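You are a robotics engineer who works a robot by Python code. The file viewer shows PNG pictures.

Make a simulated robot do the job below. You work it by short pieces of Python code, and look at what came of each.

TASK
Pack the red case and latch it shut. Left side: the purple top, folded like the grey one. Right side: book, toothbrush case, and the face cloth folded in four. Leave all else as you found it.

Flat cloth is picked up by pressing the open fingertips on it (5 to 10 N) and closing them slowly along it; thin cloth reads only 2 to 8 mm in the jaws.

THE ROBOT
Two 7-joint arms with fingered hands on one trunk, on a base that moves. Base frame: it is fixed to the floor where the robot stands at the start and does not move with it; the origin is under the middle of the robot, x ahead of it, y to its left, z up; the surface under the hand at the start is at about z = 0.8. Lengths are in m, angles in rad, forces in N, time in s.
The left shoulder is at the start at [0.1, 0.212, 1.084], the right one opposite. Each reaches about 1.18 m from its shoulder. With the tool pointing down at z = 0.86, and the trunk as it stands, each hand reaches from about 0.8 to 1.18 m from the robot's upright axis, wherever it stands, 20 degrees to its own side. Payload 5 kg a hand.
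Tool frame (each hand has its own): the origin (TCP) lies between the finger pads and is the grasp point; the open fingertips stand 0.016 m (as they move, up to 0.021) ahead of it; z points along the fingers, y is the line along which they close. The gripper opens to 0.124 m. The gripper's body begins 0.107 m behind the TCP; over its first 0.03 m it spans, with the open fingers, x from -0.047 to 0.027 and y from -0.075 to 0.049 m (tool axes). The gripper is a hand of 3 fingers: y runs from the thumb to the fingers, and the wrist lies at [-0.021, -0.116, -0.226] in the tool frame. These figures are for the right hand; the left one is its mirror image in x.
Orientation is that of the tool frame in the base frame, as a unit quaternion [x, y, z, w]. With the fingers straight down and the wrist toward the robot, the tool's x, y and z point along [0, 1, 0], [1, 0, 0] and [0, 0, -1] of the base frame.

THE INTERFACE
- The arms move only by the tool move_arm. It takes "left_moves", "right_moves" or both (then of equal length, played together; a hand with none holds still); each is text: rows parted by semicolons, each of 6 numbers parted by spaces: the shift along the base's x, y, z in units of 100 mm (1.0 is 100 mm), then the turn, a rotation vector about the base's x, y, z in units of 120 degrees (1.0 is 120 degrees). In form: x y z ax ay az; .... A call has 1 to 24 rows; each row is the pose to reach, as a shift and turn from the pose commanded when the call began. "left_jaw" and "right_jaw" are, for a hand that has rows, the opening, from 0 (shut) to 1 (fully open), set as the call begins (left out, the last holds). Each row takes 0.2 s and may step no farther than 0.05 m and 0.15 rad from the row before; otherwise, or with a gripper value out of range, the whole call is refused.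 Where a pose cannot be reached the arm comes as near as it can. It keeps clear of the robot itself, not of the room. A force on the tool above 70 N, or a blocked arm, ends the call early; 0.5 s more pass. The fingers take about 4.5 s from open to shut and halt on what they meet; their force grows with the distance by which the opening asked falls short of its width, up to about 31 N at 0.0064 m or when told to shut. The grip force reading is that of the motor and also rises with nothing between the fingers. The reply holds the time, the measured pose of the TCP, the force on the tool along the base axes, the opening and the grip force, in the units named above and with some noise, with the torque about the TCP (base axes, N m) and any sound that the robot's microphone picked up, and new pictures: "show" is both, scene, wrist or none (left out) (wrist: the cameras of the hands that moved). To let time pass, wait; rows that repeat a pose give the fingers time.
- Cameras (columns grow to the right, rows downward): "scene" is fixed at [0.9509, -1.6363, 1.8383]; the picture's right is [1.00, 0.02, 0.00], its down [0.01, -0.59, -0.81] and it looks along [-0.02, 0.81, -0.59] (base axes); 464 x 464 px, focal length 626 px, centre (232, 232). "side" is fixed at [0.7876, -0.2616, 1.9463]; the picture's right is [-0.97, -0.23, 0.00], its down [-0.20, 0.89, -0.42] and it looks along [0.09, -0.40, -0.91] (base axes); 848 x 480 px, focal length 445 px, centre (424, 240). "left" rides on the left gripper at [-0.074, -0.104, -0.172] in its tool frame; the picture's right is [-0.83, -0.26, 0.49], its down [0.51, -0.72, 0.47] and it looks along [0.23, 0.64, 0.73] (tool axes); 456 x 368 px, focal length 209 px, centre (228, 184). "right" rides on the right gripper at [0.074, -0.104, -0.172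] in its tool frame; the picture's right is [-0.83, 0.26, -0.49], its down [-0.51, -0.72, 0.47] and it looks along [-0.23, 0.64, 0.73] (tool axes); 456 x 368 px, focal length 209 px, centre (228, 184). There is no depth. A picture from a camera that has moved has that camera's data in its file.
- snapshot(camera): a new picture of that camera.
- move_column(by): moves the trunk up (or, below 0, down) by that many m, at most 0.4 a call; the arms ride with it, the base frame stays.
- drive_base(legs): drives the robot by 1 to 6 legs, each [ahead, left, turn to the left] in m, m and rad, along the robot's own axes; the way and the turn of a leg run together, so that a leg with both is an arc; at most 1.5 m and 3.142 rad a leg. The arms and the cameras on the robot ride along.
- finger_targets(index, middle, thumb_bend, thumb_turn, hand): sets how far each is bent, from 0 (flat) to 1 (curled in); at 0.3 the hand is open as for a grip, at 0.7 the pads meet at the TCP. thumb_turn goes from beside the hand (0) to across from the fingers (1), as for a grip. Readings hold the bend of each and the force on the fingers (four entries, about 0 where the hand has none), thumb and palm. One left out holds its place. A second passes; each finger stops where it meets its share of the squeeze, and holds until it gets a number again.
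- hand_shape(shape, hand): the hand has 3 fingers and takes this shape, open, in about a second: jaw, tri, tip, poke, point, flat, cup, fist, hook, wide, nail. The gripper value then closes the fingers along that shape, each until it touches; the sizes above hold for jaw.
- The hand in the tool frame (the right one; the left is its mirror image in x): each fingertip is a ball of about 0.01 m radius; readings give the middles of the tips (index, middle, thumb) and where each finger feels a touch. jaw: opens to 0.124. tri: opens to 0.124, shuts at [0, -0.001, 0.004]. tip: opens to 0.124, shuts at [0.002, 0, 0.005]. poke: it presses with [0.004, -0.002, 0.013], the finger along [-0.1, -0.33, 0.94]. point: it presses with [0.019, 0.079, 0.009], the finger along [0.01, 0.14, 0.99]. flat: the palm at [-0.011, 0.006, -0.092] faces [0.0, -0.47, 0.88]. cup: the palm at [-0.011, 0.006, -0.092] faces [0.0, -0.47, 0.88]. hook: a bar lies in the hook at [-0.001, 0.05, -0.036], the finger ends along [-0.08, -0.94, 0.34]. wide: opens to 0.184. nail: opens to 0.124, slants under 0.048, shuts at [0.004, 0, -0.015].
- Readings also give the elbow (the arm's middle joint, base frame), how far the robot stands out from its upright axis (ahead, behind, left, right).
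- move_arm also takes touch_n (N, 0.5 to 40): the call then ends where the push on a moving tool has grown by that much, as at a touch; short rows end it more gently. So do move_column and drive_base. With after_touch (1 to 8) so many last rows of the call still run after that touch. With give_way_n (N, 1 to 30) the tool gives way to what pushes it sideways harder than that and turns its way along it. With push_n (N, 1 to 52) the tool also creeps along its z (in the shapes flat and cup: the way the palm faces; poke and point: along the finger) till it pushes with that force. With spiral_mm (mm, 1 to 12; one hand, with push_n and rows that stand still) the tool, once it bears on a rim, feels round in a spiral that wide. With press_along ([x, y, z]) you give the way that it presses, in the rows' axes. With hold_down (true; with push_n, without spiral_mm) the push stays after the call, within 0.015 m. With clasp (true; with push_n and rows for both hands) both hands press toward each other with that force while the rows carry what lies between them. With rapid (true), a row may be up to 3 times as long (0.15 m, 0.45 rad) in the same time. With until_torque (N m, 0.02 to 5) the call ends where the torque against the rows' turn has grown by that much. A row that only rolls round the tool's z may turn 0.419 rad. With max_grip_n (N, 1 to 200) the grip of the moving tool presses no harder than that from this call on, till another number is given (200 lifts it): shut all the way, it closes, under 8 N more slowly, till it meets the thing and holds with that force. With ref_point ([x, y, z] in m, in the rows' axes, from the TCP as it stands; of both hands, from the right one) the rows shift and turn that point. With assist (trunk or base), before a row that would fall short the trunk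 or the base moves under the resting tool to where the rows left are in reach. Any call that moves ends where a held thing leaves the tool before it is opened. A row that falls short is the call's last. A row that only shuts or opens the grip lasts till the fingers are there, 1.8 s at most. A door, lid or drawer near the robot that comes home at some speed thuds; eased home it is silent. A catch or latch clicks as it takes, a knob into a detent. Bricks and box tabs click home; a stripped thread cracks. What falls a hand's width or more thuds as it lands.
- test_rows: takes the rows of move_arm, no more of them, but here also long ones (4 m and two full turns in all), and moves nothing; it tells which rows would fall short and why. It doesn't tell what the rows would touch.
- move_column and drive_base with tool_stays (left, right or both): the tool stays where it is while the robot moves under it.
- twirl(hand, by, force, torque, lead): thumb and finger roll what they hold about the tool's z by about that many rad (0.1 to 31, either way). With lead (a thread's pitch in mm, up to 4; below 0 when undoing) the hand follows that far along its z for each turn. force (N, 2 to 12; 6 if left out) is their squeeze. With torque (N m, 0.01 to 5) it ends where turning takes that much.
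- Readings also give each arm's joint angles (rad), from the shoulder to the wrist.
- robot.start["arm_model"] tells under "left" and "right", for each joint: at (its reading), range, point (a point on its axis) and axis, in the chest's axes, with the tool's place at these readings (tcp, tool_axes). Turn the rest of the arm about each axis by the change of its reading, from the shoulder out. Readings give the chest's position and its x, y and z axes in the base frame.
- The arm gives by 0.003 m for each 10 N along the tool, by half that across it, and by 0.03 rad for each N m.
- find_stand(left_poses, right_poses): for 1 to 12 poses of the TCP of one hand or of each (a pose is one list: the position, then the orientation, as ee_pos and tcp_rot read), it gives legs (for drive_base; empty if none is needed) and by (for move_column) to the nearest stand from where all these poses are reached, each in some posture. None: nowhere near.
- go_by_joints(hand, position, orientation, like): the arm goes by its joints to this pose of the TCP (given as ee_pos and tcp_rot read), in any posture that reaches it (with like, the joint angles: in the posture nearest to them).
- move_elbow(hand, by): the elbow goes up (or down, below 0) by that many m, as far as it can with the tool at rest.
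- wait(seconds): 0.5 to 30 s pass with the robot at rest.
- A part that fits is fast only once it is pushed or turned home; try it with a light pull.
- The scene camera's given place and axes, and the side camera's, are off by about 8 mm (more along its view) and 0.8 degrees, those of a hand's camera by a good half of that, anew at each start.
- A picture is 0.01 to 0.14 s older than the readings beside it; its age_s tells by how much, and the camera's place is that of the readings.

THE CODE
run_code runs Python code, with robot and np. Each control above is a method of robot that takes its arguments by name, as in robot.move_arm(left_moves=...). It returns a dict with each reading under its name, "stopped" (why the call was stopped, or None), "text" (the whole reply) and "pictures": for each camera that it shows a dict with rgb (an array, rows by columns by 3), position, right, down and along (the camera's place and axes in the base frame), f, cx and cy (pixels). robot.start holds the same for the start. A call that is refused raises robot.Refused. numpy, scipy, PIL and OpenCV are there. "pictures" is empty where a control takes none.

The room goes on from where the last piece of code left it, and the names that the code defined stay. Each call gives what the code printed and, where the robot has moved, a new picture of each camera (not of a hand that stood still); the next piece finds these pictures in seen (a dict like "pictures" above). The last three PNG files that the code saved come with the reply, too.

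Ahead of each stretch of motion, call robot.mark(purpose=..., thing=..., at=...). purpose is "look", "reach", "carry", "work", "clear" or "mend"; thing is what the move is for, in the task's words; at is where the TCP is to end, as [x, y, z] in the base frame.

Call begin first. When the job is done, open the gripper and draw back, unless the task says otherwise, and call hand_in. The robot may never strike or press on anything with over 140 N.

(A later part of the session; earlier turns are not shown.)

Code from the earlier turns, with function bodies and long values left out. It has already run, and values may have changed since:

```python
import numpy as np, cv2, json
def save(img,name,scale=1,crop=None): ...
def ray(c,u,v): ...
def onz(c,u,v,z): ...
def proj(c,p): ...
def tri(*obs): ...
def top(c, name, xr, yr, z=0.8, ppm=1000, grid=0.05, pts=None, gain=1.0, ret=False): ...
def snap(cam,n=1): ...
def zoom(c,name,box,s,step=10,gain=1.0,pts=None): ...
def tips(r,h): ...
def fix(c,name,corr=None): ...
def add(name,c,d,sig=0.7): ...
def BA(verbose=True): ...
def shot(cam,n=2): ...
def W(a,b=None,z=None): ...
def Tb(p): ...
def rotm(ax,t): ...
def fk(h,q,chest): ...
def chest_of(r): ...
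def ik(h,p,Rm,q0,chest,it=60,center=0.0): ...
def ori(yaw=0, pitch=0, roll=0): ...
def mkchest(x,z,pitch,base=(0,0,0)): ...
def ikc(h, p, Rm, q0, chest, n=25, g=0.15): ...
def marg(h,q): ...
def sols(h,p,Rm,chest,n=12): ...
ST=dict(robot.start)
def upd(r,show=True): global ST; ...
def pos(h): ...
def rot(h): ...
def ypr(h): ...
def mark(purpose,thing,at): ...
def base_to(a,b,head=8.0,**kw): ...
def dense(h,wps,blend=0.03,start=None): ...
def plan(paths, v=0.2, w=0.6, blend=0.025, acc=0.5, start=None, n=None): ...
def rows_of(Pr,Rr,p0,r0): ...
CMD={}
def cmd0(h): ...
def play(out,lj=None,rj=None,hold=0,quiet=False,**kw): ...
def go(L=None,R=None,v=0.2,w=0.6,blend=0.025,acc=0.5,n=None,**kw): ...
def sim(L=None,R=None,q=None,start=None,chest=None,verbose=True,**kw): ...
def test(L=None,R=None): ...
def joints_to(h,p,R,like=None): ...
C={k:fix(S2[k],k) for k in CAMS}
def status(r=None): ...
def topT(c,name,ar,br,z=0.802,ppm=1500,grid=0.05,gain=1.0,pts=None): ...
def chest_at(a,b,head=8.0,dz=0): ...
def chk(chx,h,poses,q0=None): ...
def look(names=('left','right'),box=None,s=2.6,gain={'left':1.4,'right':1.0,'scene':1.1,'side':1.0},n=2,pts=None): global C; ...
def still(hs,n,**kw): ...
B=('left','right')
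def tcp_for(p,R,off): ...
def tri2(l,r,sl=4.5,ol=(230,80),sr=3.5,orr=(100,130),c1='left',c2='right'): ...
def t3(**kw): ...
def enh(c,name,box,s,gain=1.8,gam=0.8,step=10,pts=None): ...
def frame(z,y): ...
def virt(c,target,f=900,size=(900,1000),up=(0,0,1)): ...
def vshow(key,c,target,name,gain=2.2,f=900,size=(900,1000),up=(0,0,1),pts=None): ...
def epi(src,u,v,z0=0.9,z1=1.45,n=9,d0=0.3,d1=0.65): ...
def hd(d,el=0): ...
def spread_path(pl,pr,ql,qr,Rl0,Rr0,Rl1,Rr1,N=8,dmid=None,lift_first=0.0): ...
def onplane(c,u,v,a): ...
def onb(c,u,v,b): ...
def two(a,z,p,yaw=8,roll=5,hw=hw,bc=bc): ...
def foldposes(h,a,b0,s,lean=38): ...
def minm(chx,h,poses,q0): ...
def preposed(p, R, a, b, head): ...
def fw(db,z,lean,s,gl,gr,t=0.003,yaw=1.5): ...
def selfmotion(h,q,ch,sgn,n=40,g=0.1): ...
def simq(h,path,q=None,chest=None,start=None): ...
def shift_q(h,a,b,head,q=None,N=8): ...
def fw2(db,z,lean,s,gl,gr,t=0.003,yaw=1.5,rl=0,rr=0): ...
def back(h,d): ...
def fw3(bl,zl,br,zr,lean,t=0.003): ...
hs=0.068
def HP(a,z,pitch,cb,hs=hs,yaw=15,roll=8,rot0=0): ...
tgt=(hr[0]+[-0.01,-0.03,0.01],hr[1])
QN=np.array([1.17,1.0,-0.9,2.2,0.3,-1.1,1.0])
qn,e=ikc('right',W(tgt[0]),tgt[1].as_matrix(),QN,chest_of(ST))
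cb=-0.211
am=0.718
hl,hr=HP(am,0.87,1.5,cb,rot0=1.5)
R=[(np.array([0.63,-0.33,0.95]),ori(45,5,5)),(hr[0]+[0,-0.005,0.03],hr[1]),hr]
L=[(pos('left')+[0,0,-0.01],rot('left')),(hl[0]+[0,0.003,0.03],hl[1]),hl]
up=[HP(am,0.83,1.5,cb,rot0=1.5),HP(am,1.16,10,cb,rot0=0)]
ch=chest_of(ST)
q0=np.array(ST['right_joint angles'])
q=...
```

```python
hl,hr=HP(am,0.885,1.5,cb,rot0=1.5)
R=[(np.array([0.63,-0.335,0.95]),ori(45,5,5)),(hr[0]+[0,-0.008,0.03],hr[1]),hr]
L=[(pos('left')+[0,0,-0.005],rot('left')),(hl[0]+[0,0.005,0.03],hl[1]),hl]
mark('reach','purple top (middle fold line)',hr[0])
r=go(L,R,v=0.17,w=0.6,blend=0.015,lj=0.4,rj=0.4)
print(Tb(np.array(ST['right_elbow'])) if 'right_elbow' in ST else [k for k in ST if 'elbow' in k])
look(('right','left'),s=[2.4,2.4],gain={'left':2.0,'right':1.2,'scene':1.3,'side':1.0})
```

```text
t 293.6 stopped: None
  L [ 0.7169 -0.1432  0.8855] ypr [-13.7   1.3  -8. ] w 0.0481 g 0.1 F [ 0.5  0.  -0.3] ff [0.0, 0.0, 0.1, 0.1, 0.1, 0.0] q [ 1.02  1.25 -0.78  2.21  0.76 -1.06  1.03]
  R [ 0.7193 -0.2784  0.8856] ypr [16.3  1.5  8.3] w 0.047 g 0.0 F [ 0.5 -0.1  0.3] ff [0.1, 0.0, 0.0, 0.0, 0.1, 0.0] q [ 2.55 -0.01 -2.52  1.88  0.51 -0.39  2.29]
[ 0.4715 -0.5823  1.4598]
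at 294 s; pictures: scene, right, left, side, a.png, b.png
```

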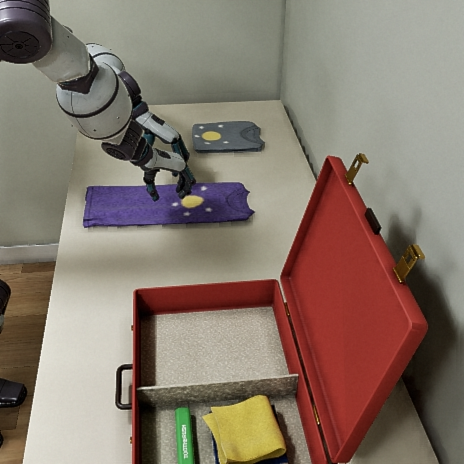

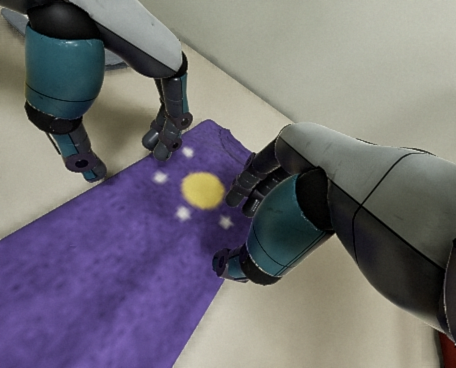

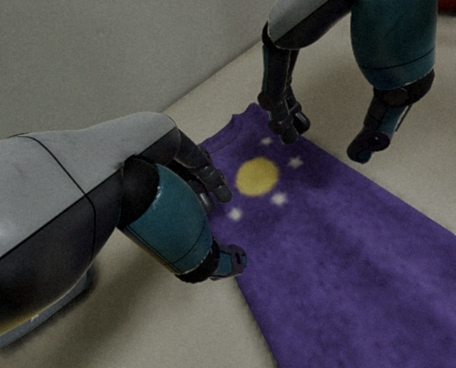

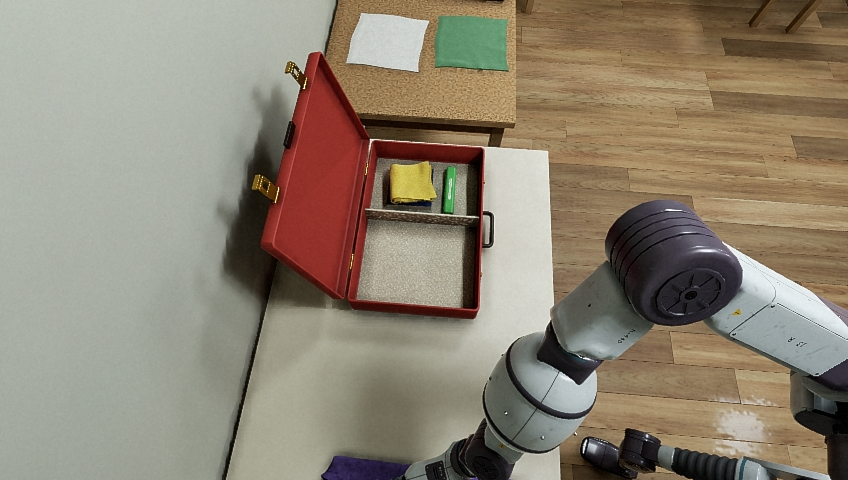

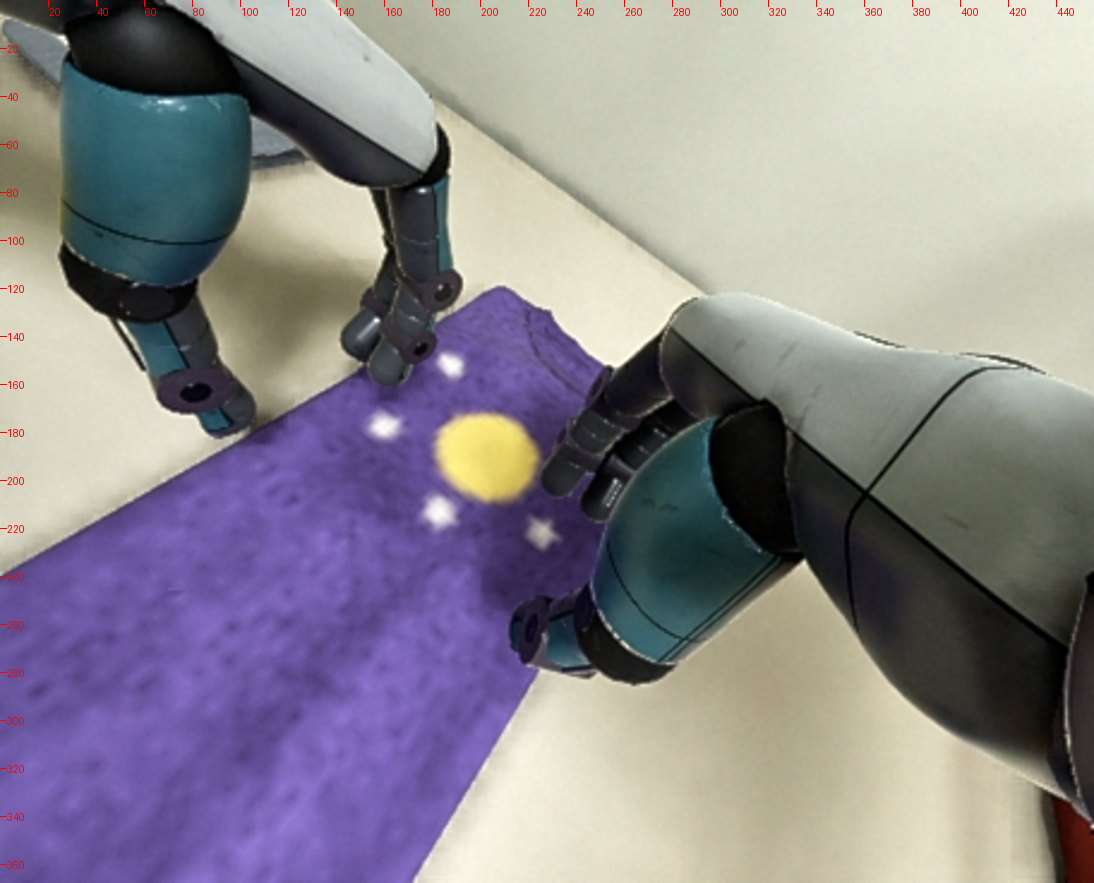

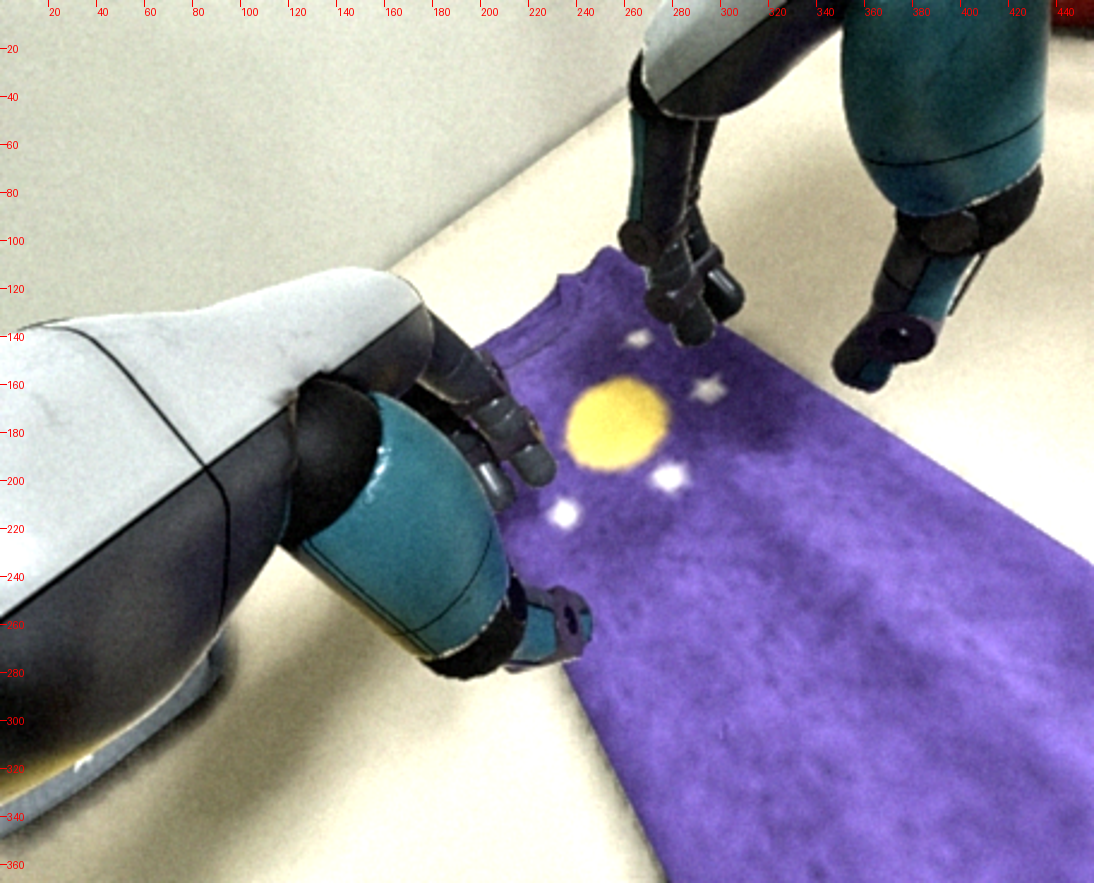

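```python
ch=chest_of(ST);q0=np.array(ST['right_joint angles'])
sm=selfmotion('right',q0,ch,-1,30)
for q,el in sm[::4]: print(q.round(2),el.round(2))
ok=sm[min(16,len(sm)-1)][0][6]<q0[6]
print(ok)
if ok:
    mark('reach','purple top (middle fold line)',(am,cb-hs,0.826))
    r=upd(robot.move_elbow(hand='right',by=-0.3));CMD.pop('right',None)
    hl,hr=HP(am,0.828,1.5,cb,yaw=9,roll=9,rot0=1.5)
    r=go([(hl[0]+[0,0,0.025],hl[1]),hl],[(hr[0]+[0,0,0.025],hr[1]),hr],v=0.1,blend=0.008)
    mark('work','purple top (pinch the middle fold line)',hr[0])
    r=still(B,8,push_n=7)
look(('right','left'),s=[2.4,2.4],gain={'left':2.0,'right':1.2,'scene':1.3,'side':1.0})
```

```text
[ 2.53  0.01 -2.5   1.88  0.56 -0.4   2.21] [ 0.47 -0.59  1.45]
[ 2.43  0.13 -2.37  1.88  0.72 -0.5   1.92] [ 0.47 -0.65  1.41]
[ 2.29  0.25 -2.2   1.88  0.81 -0.64  1.66] [ 0.47 -0.7   1.35]
[ 2.11  0.34 -1.99  1.88  0.84 -0.79  1.44] [ 0.46 -0.74  1.27]
[ 1.91  0.4  -1.75  1.88  0.82 -0.95  1.25] [ 0.45 -0.76  1.19]
[ 1.7   0.41 -1.51  1.88  0.77 -1.1   1.08] [ 0.42 -0.76  1.1 ]
[ 1.49  0.38 -1.27  1.88  0.7  -1.24  0.9 ] [ 0.4  -0.74  1.02]
[ 1.29  0.29 -1.03  1.88  0.6  -1.37  0.72] [ 0.37 -0.69  0.95]
True
t 296.1 stopped: None
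  L [ 0.7167 -0.1428  0.8852] ypr [-13.7   1.3  -8. ] w 0.0481 g 0.1 F [ 0.2 -0.1 -0.3] ff [0.1, 0.0, 0.1, 0.1, 0.1, 0.1] q [ 1.02  1.25 -0.78  2.21  0.76 -1.06  1.03]
  R [ 0.7195 -0.2784  0.885 ] ypr [16.3  1.7  8.2] w 0.047 g 0.1 F [ 0.6 -0.5  0.5] ff [0.1, 0.1, 0.0, 0.1, 0.0, 0.0] q [ 1.85  0.41 -1.69  1.88  0.8  -0.99  1.2 ]
t 297.4 stopped: None
  L [ 0.716  -0.1427  0.8283] ypr [-7.8  1.3 -8.9] w 0.0483 g 0.1 F [ 0.6  0.2 -0.3] ff [0.1, 0.0, 0.0, 0.0, 0.0, 0.1] q [ 0.92  1.2  -0.81  2.17  0.59 -1.05  1.17]
  R [ 0.7193 -0.2788  0.8285] ypr [10.4  1.4  8.9] w 0.047 g 0.1 F [ 0.8 -0.   0.1] ff [0.0, 0.0, 0.1, 0.1, 0.1, 0.0] q [ 1.76  0.39 -1.7   1.84  0.66 -1.01  1.33]
t 299.3 stopped: None
  > left_mean force: [0.51, 0.47, 4.98]
  > right_mean force: [1.27, -0.63, 3.93]
  L [ 0.7157 -0.1446  0.8234] ypr [-8.   1.9 -8.7] w 0.0489 g 0.0 F [0.1 0.4 8.4] ff [0.0, 0.0, 0.1, 0.1, 0.1, 0.0] q [ 0.92  1.19 -0.81  2.17  0.57 -1.05  1.18]
  R [ 0.7192 -0.2775  0.82  ] ypr [10.4  1.4  8.8] w 0.0494 g 0.1 F [ 1.7 -1.1  6. ] ff [0.0, 0.0, 0.0, 0.0, 0.0, 0.0] q [ 1.74  0.39 -1.71  1.83  0.65 -1.01  1.33]
at 299 s; pictures: scene, right, left, side, a.png, b.png
```

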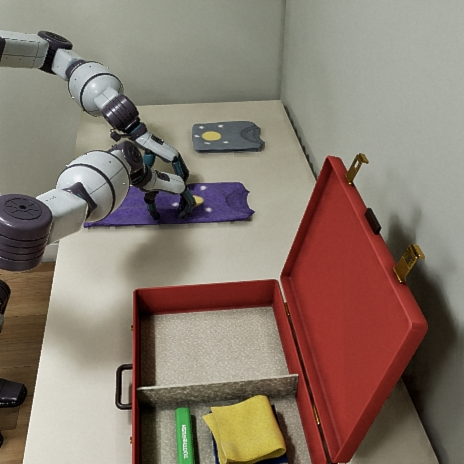

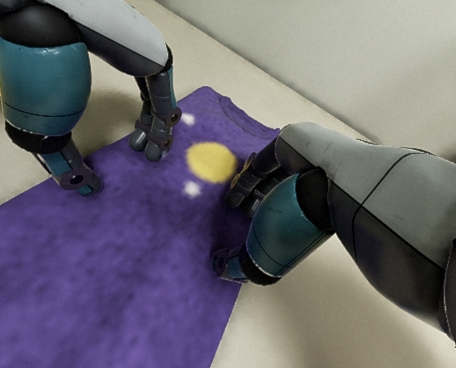

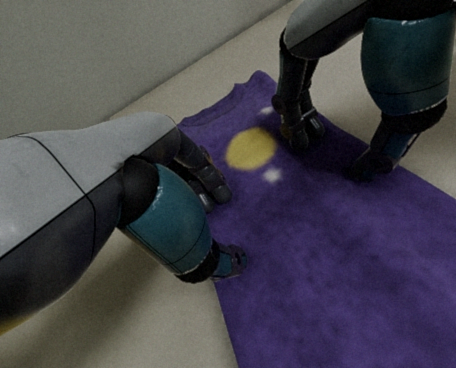

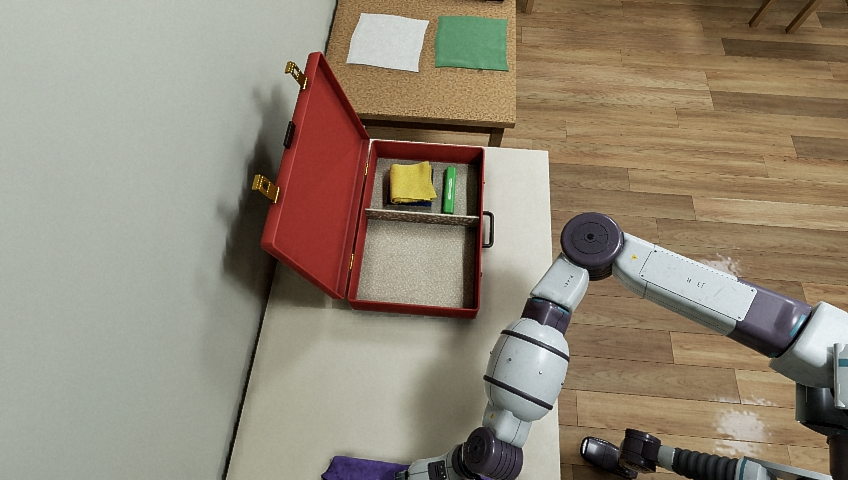

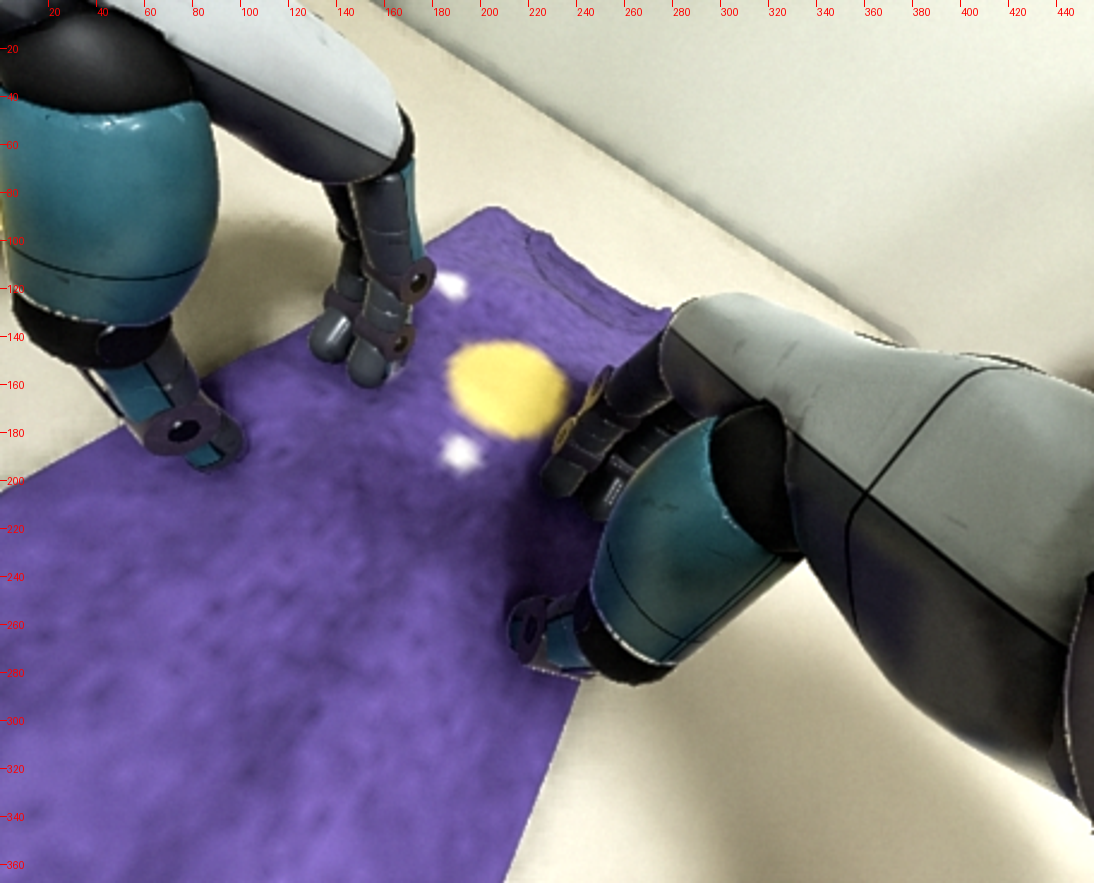

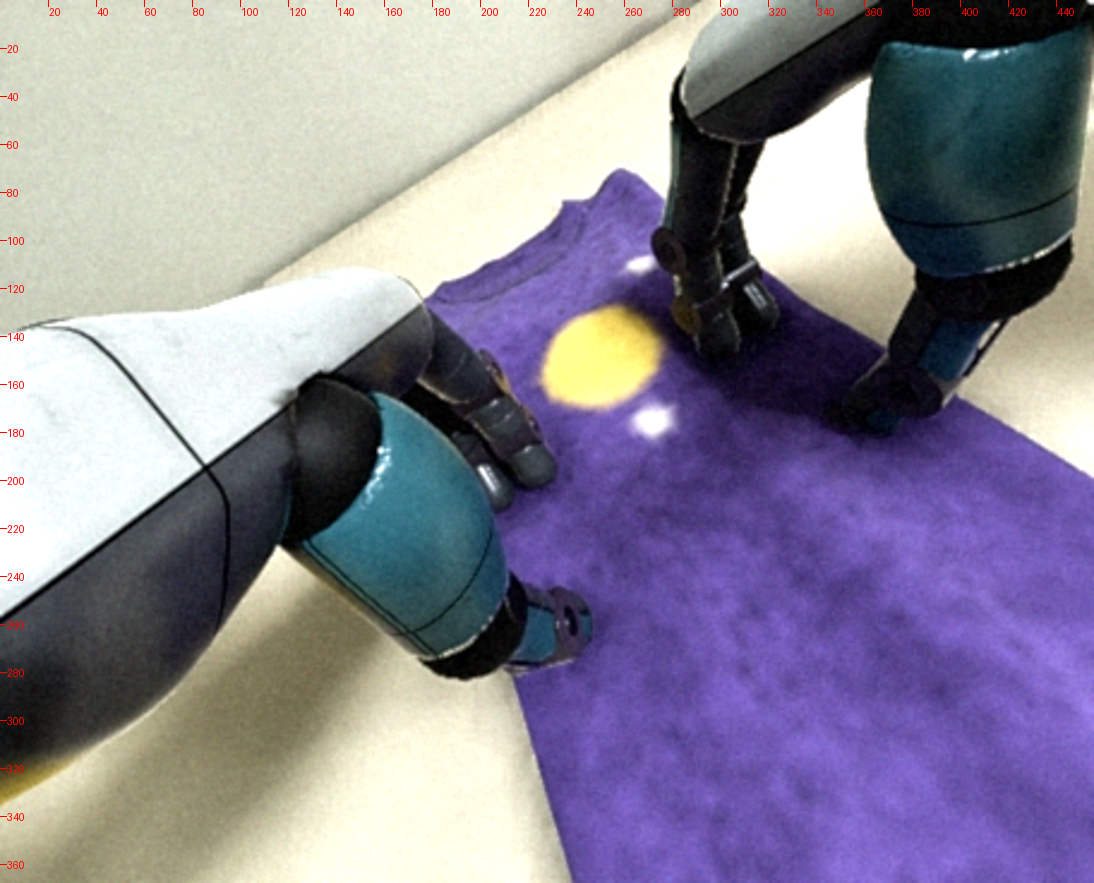

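```python
r=still(B,8,push_n=7,left_jaw=0,right_jaw=0,max_grip_n=30)
hs2=np.linalg.norm(pos('left')-pos('right'))/2;print(hs2)
mark('work','purple top (fold in half)',(am,cb-hs,0.93))
u=[HP(am,0.86,1.5,cb,hs=hs2,yaw=9,roll=9,rot0=1.5),HP(am,0.93,2,cb,hs=hs2+0.001,yaw=8,roll=9,rot0=1.5)]
r=go([x[0] for x in u],[x[1] for x in u],v=0.09)
look(('right','left','scene'),s=[2.4,2.4,4.5],box=[(0,0,456,368),(0,0,456,368),(60,110,290,260)],gain={'left':2.0,'right':1.3,'scene':1.7,'side':1.0})
```

```text
t 303.3 stopped: None
  > left_mean force: [0.24, -0.87, 6.84]
  > right_mean force: [-0.39, -0.06, 6.13]
  L [ 0.7153 -0.1449  0.8231] ypr [-7.8  1.5 -8.8] w 0.0 g 30.5 F [ 0.8 -0.9  6.7] ff [0.1, 0.0, 0.1, 0.0, 0.1, 0.1] q [ 0.92  1.19 -0.81  2.16  0.58 -1.05  1.17]
  R [ 0.7188 -0.2768  0.8195] ypr [10.4  1.4  8.9] w 0.0 g 30.1 F [-0.6 -0.5  7. ] ff [0.1, 0.1, 0.1, 0.1, 0.1, 0.1] q [ 1.74  0.39 -1.7   1.83  0.65 -1.01  1.32]
0.06603075041221323
t 305.6 stopped: None
  L [ 0.7173 -0.1438  0.9266] ypr [-6.2  1.5 -9. ] w 0.0 g 29.8 F [ 0.5 -0.6 -0.3] ff [0.1, 0.0, 0.1, 0.1, 0.0, 0.0] q [ 1.04  1.24 -0.73  2.26  0.76 -1.21  1.16]
  R [ 0.7208 -0.2781  0.9263] ypr [9.9 1.8 9. ] w 0.0 g 30.4 F [ 0.9  0.2 -0.6] ff [0.0, 0.1, 0.0, 0.0, 0.0, 0.1] q [ 1.87  0.41 -1.63  1.92  0.8  -1.11  1.31]
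at 306 s; pictures: scene, right, left, side, a.png, b.png, c.png
```

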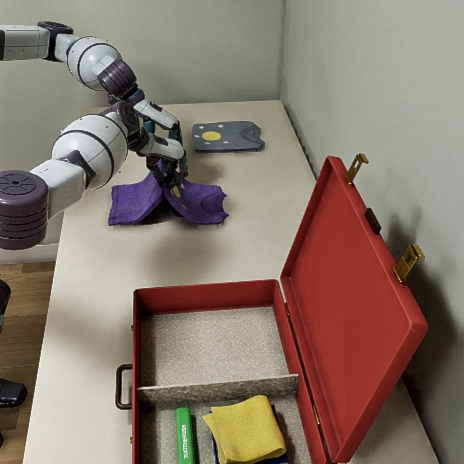

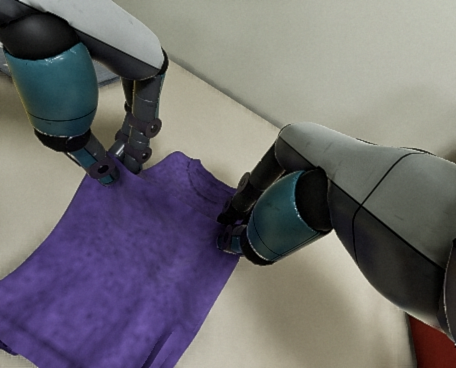

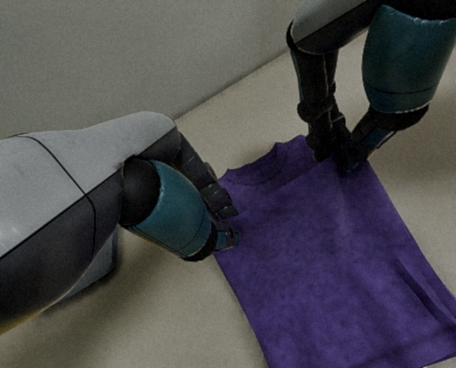

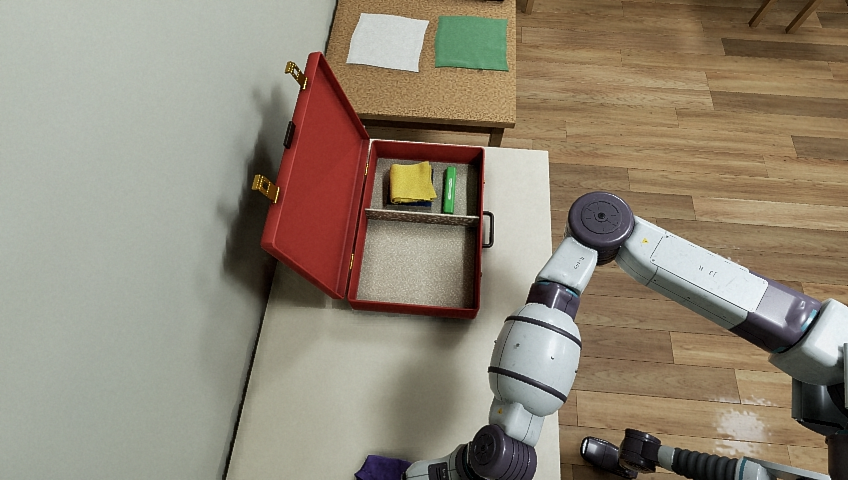

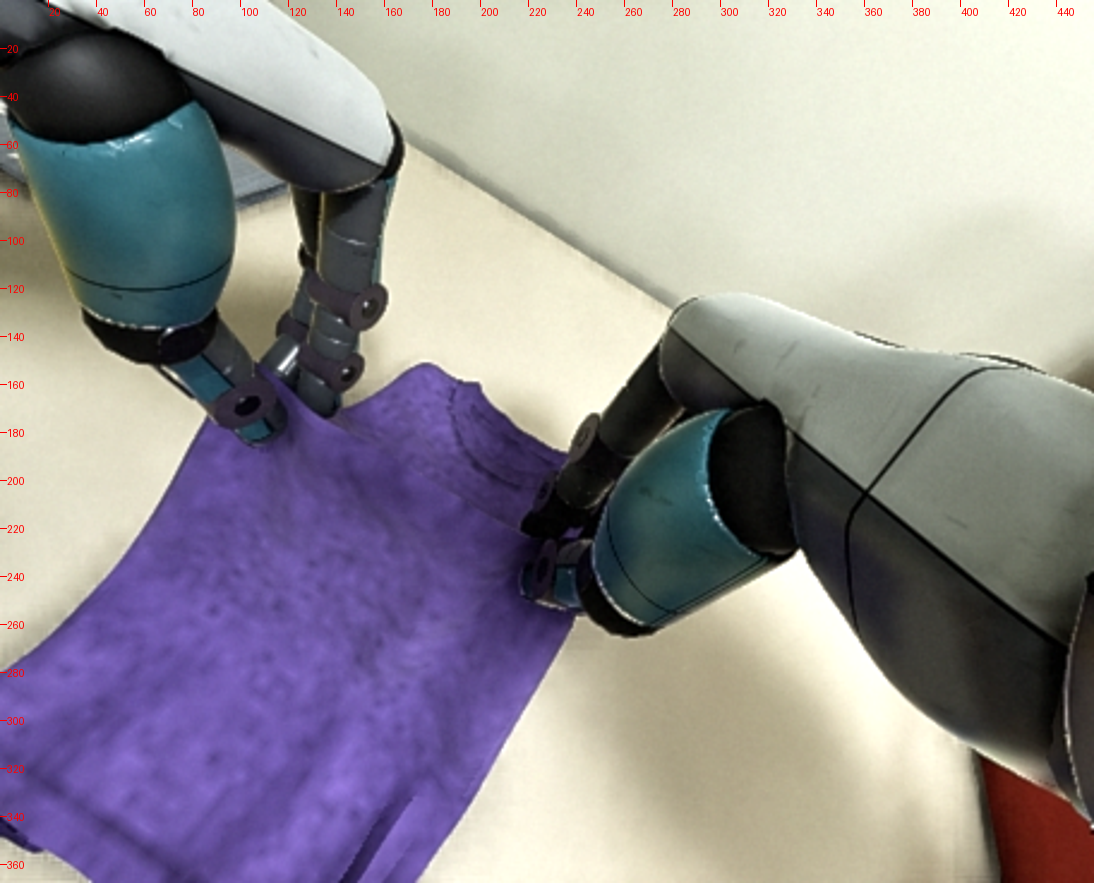

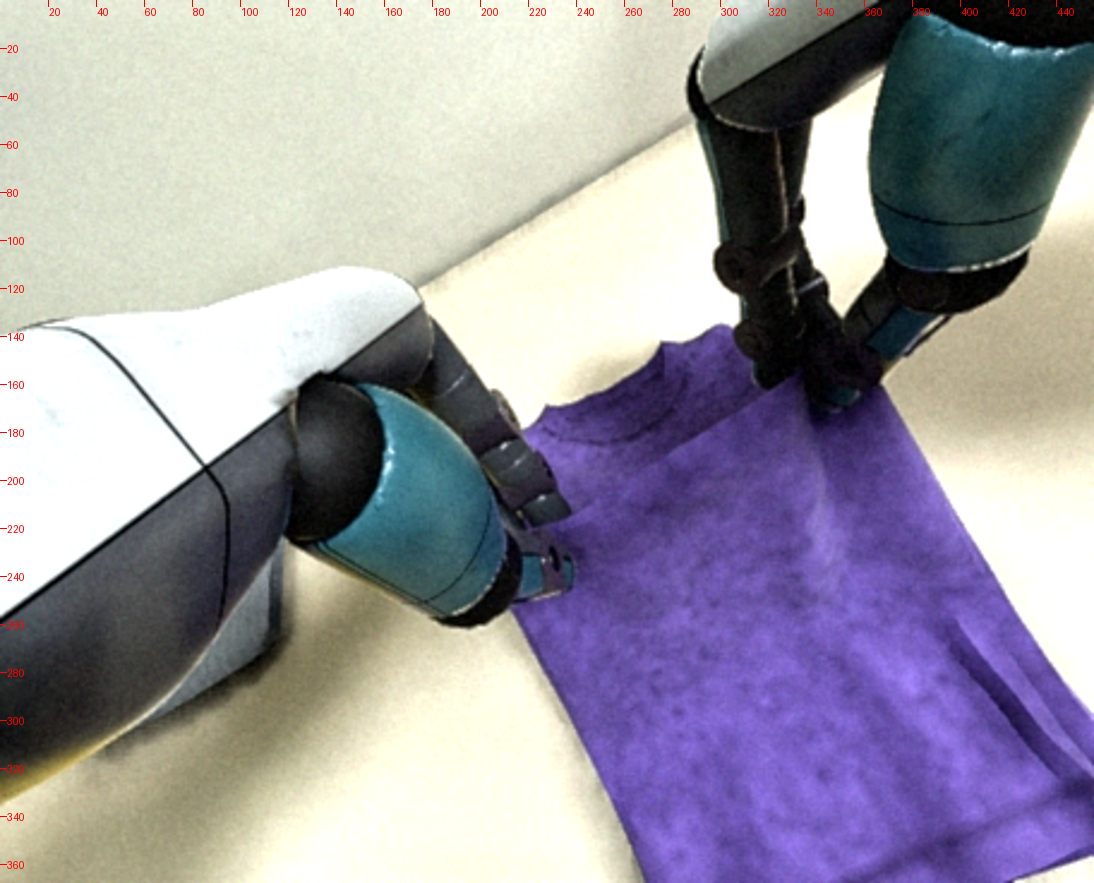

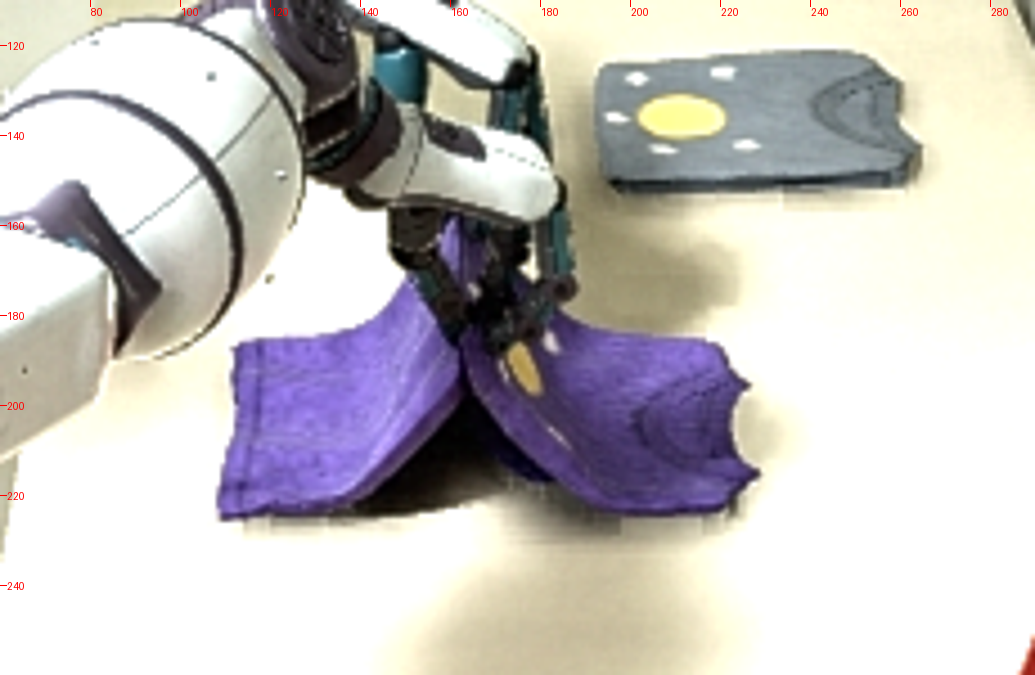

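```python
SB2=(-0.07,-0.83,8)
hs=hs2+0.001
tl,tr=HP(0.74,1.18,8,-0.802,hs=hs,yaw=8,roll=9)
pL=preposed(*tl,*SB2);pR=preposed(*tr,*SB2);print(pL[0],pR[0])
u=[HP(am,1.0,2,cb,hs=hs,yaw=8,roll=9,rot0=1.5),HP(am+0.005,1.075,3,cb-0.01,hs=hs,yaw=8,roll=9,rot0=0)]
L=[x[0] for x in u];R=[x[1] for x in u]
sim(L+[pL],R+[pR])
mark('work','purple top (fold in half)',pR[0])
r=go(L+[pL],R+[pR],v=0.11,w=0.4,blend=0.025,acc=0.3)
look(('right','left','scene'),s=[2.4,2.4,4.5],box=[(0,0,456,368),(0,0,456,368),(100,40,330,260)],gain={'left':2.0,'right':1.3,'scene':1.7,'side':1.0})
```

```text
[ 0.8437 -0.3827  1.18  ] [ 0.8099 -0.5124  1.18  ]
left rows 13 min margin 0.22 max err 0.000 q end [ 2.01  0.78 -1.26  1.83  1.09 -1.27  0.99] elbow end [0.59 0.12 1.25] elbow zmin 1.13
right rows 13 min margin 0.56 max err 0.000 q end [ 2.05  0.67 -1.32  1.81  1.05 -1.29  1.09] elbow end [ 0.36 -0.86  1.27] elbow zmin 1.16
t 310.6 stopped: None
  L [ 0.8434 -0.3822  1.1789] ypr [-22.5   8.1  -8.9] w 0.0 g 30.7 F [-0.1 -0.5 -0.6] ff [0.0, 0.1, 0.0, 0.1, 0.0, 0.0] q [ 1.68  0.63 -0.79  1.83  0.89 -1.53  0.81]
  R [ 0.809  -0.5129  1.18  ] ypr [-6.6  8.1  8.8] w 0.0 g 30.2 F [ 0.9  0.2 -0.1] ff [0.1, 0.0, 0.0, 0.1, 0.0, 0.0] q [ 2.14  0.68 -1.44  1.81  1.1  -1.22  1.12]
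at 312 s; pictures: scene, right, left, side, a.png, b.png, c.png
```

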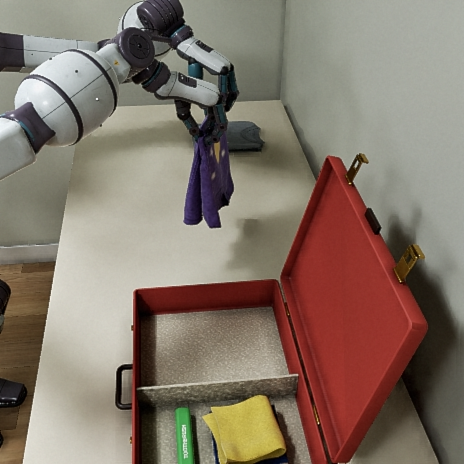

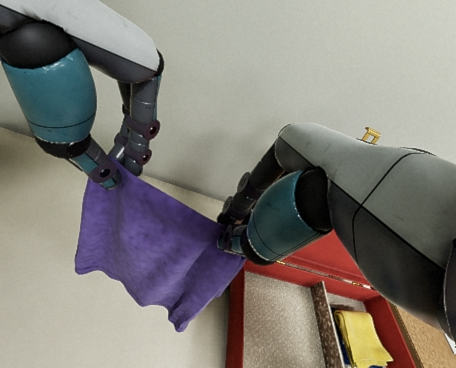

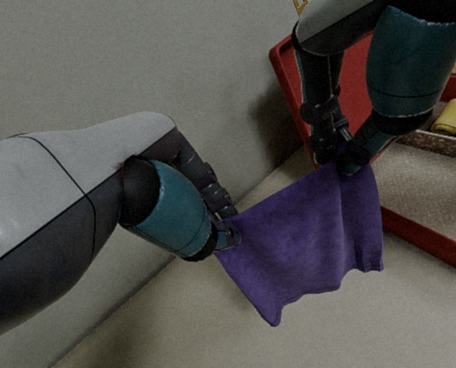

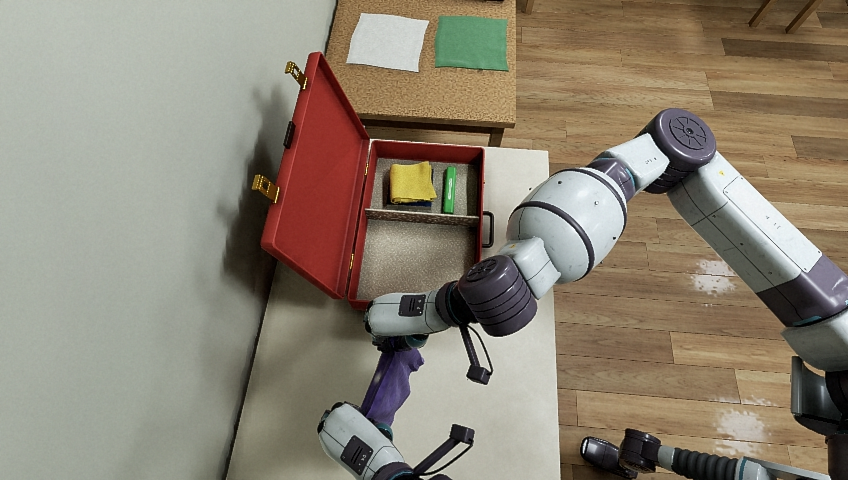

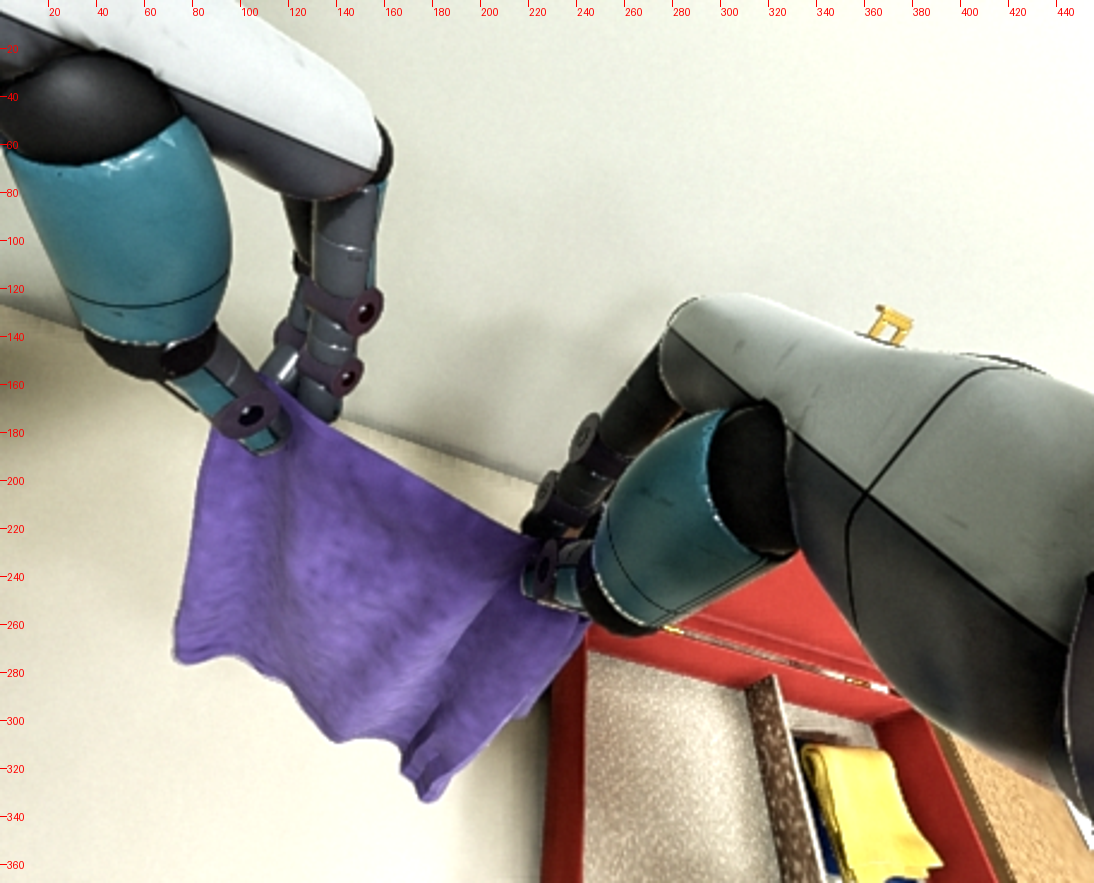

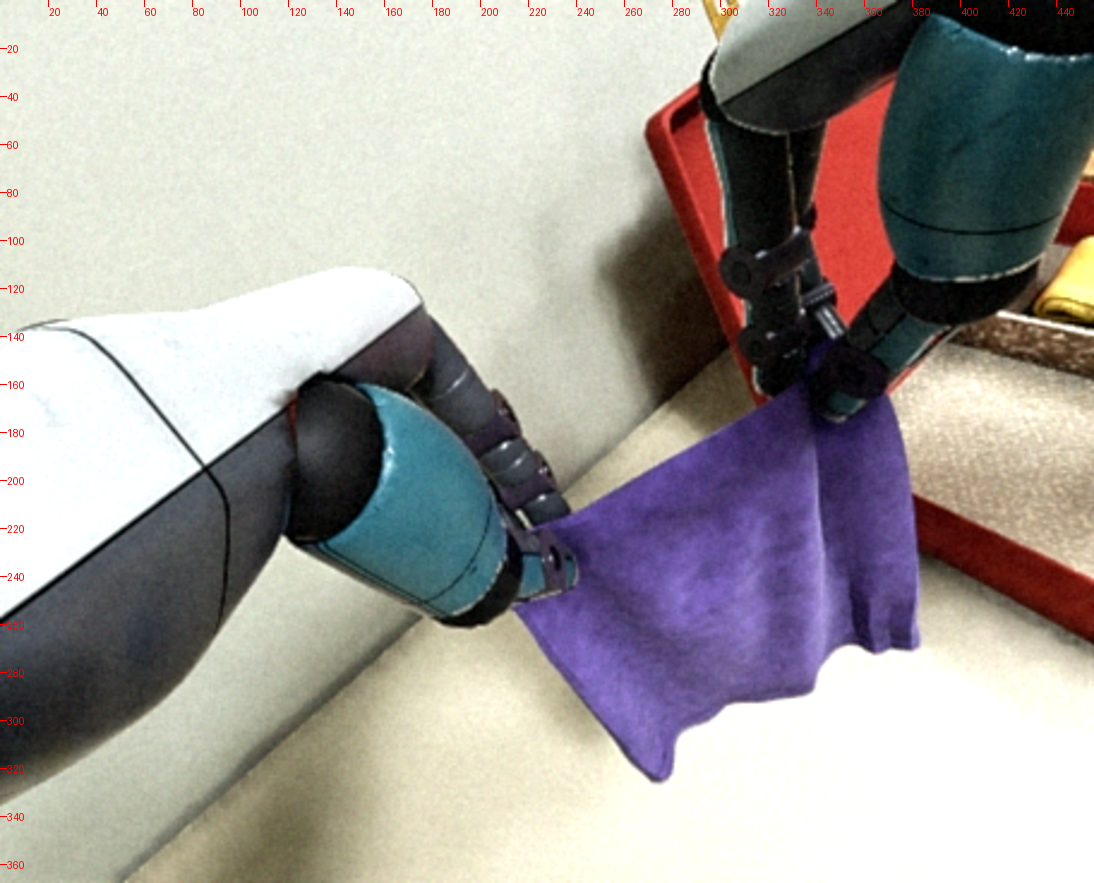

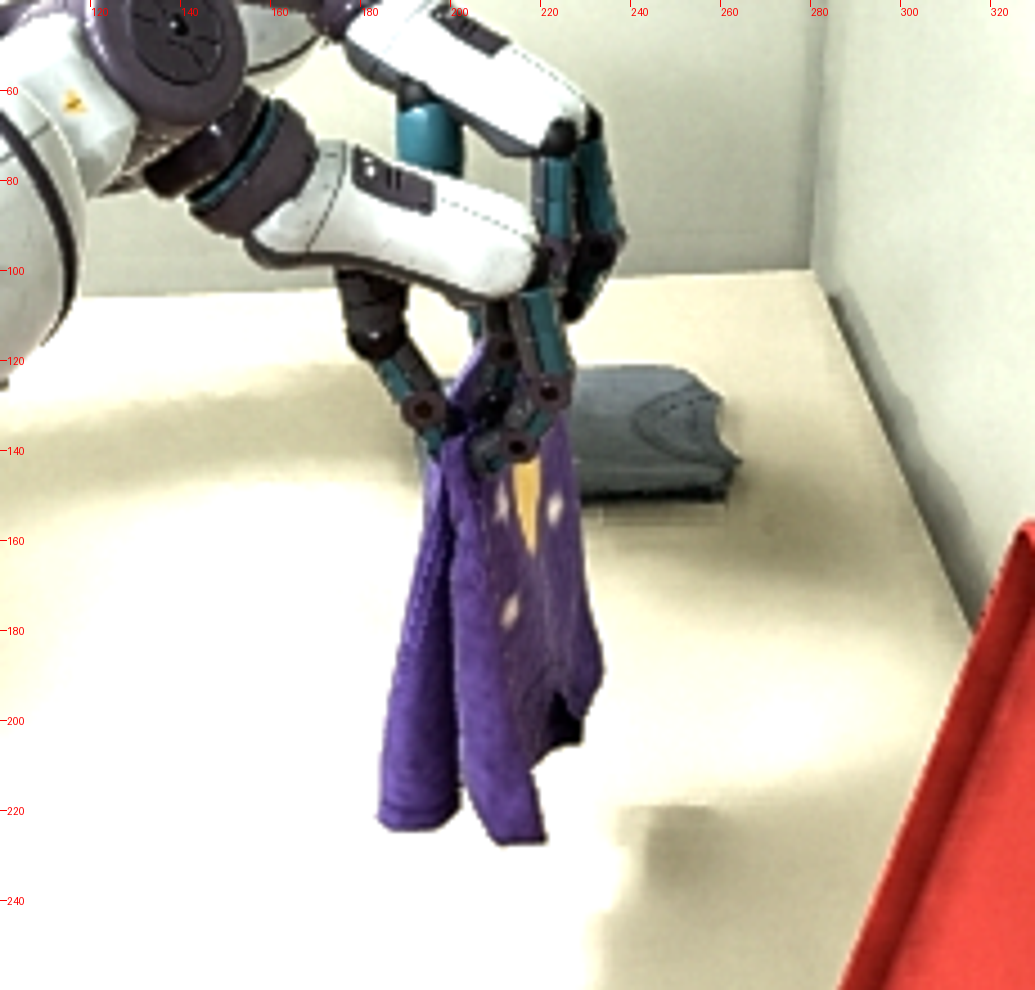

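```python
mark('carry','purple top',tr[0])
r=base_to(*SB2);CMD.clear()
print(ST['robot x, y, heading'],Tb(np.array([*ST['robot x, y, heading'][:2],0])))
look(('right','left','scene'),s=[2.4,2.4,3.6],box=[(0,0,456,368),(0,0,456,368),(60,120,340,400)],gain={'left':2.0,'right':1.3,'scene':1.7,'side':1.0})
```

```text
t 317.5 stopped: None
  L [ 0.8109 -0.7349  1.1794] ypr [-7.5  8.2 -8.9] w 0.0 g 30.3 F [ 0.4 -0.4 -0.3] ff [0.0, 0.0, 0.0, 0.0, 0.0, 0.0] q [ 1.68  0.63 -0.79  1.84  0.89 -1.53  0.81]
  R [ 0.8124 -0.8694  1.18  ] ypr [8.4 8.1 8.9] w 0.0 g 30.0 F [ 0.4 -0.1  0. ] ff [0.0, 0.0, 0.1, 0.0, 0.0, 0.0] q [ 2.14  0.68 -1.44  1.81  1.09 -1.22  1.12]
[0.1185, -0.8357, 0.15] [ 0.001  -0.8441  0.    ]
at 318 s; pictures: scene, right, left, side, a.png, b.png, c.png
```

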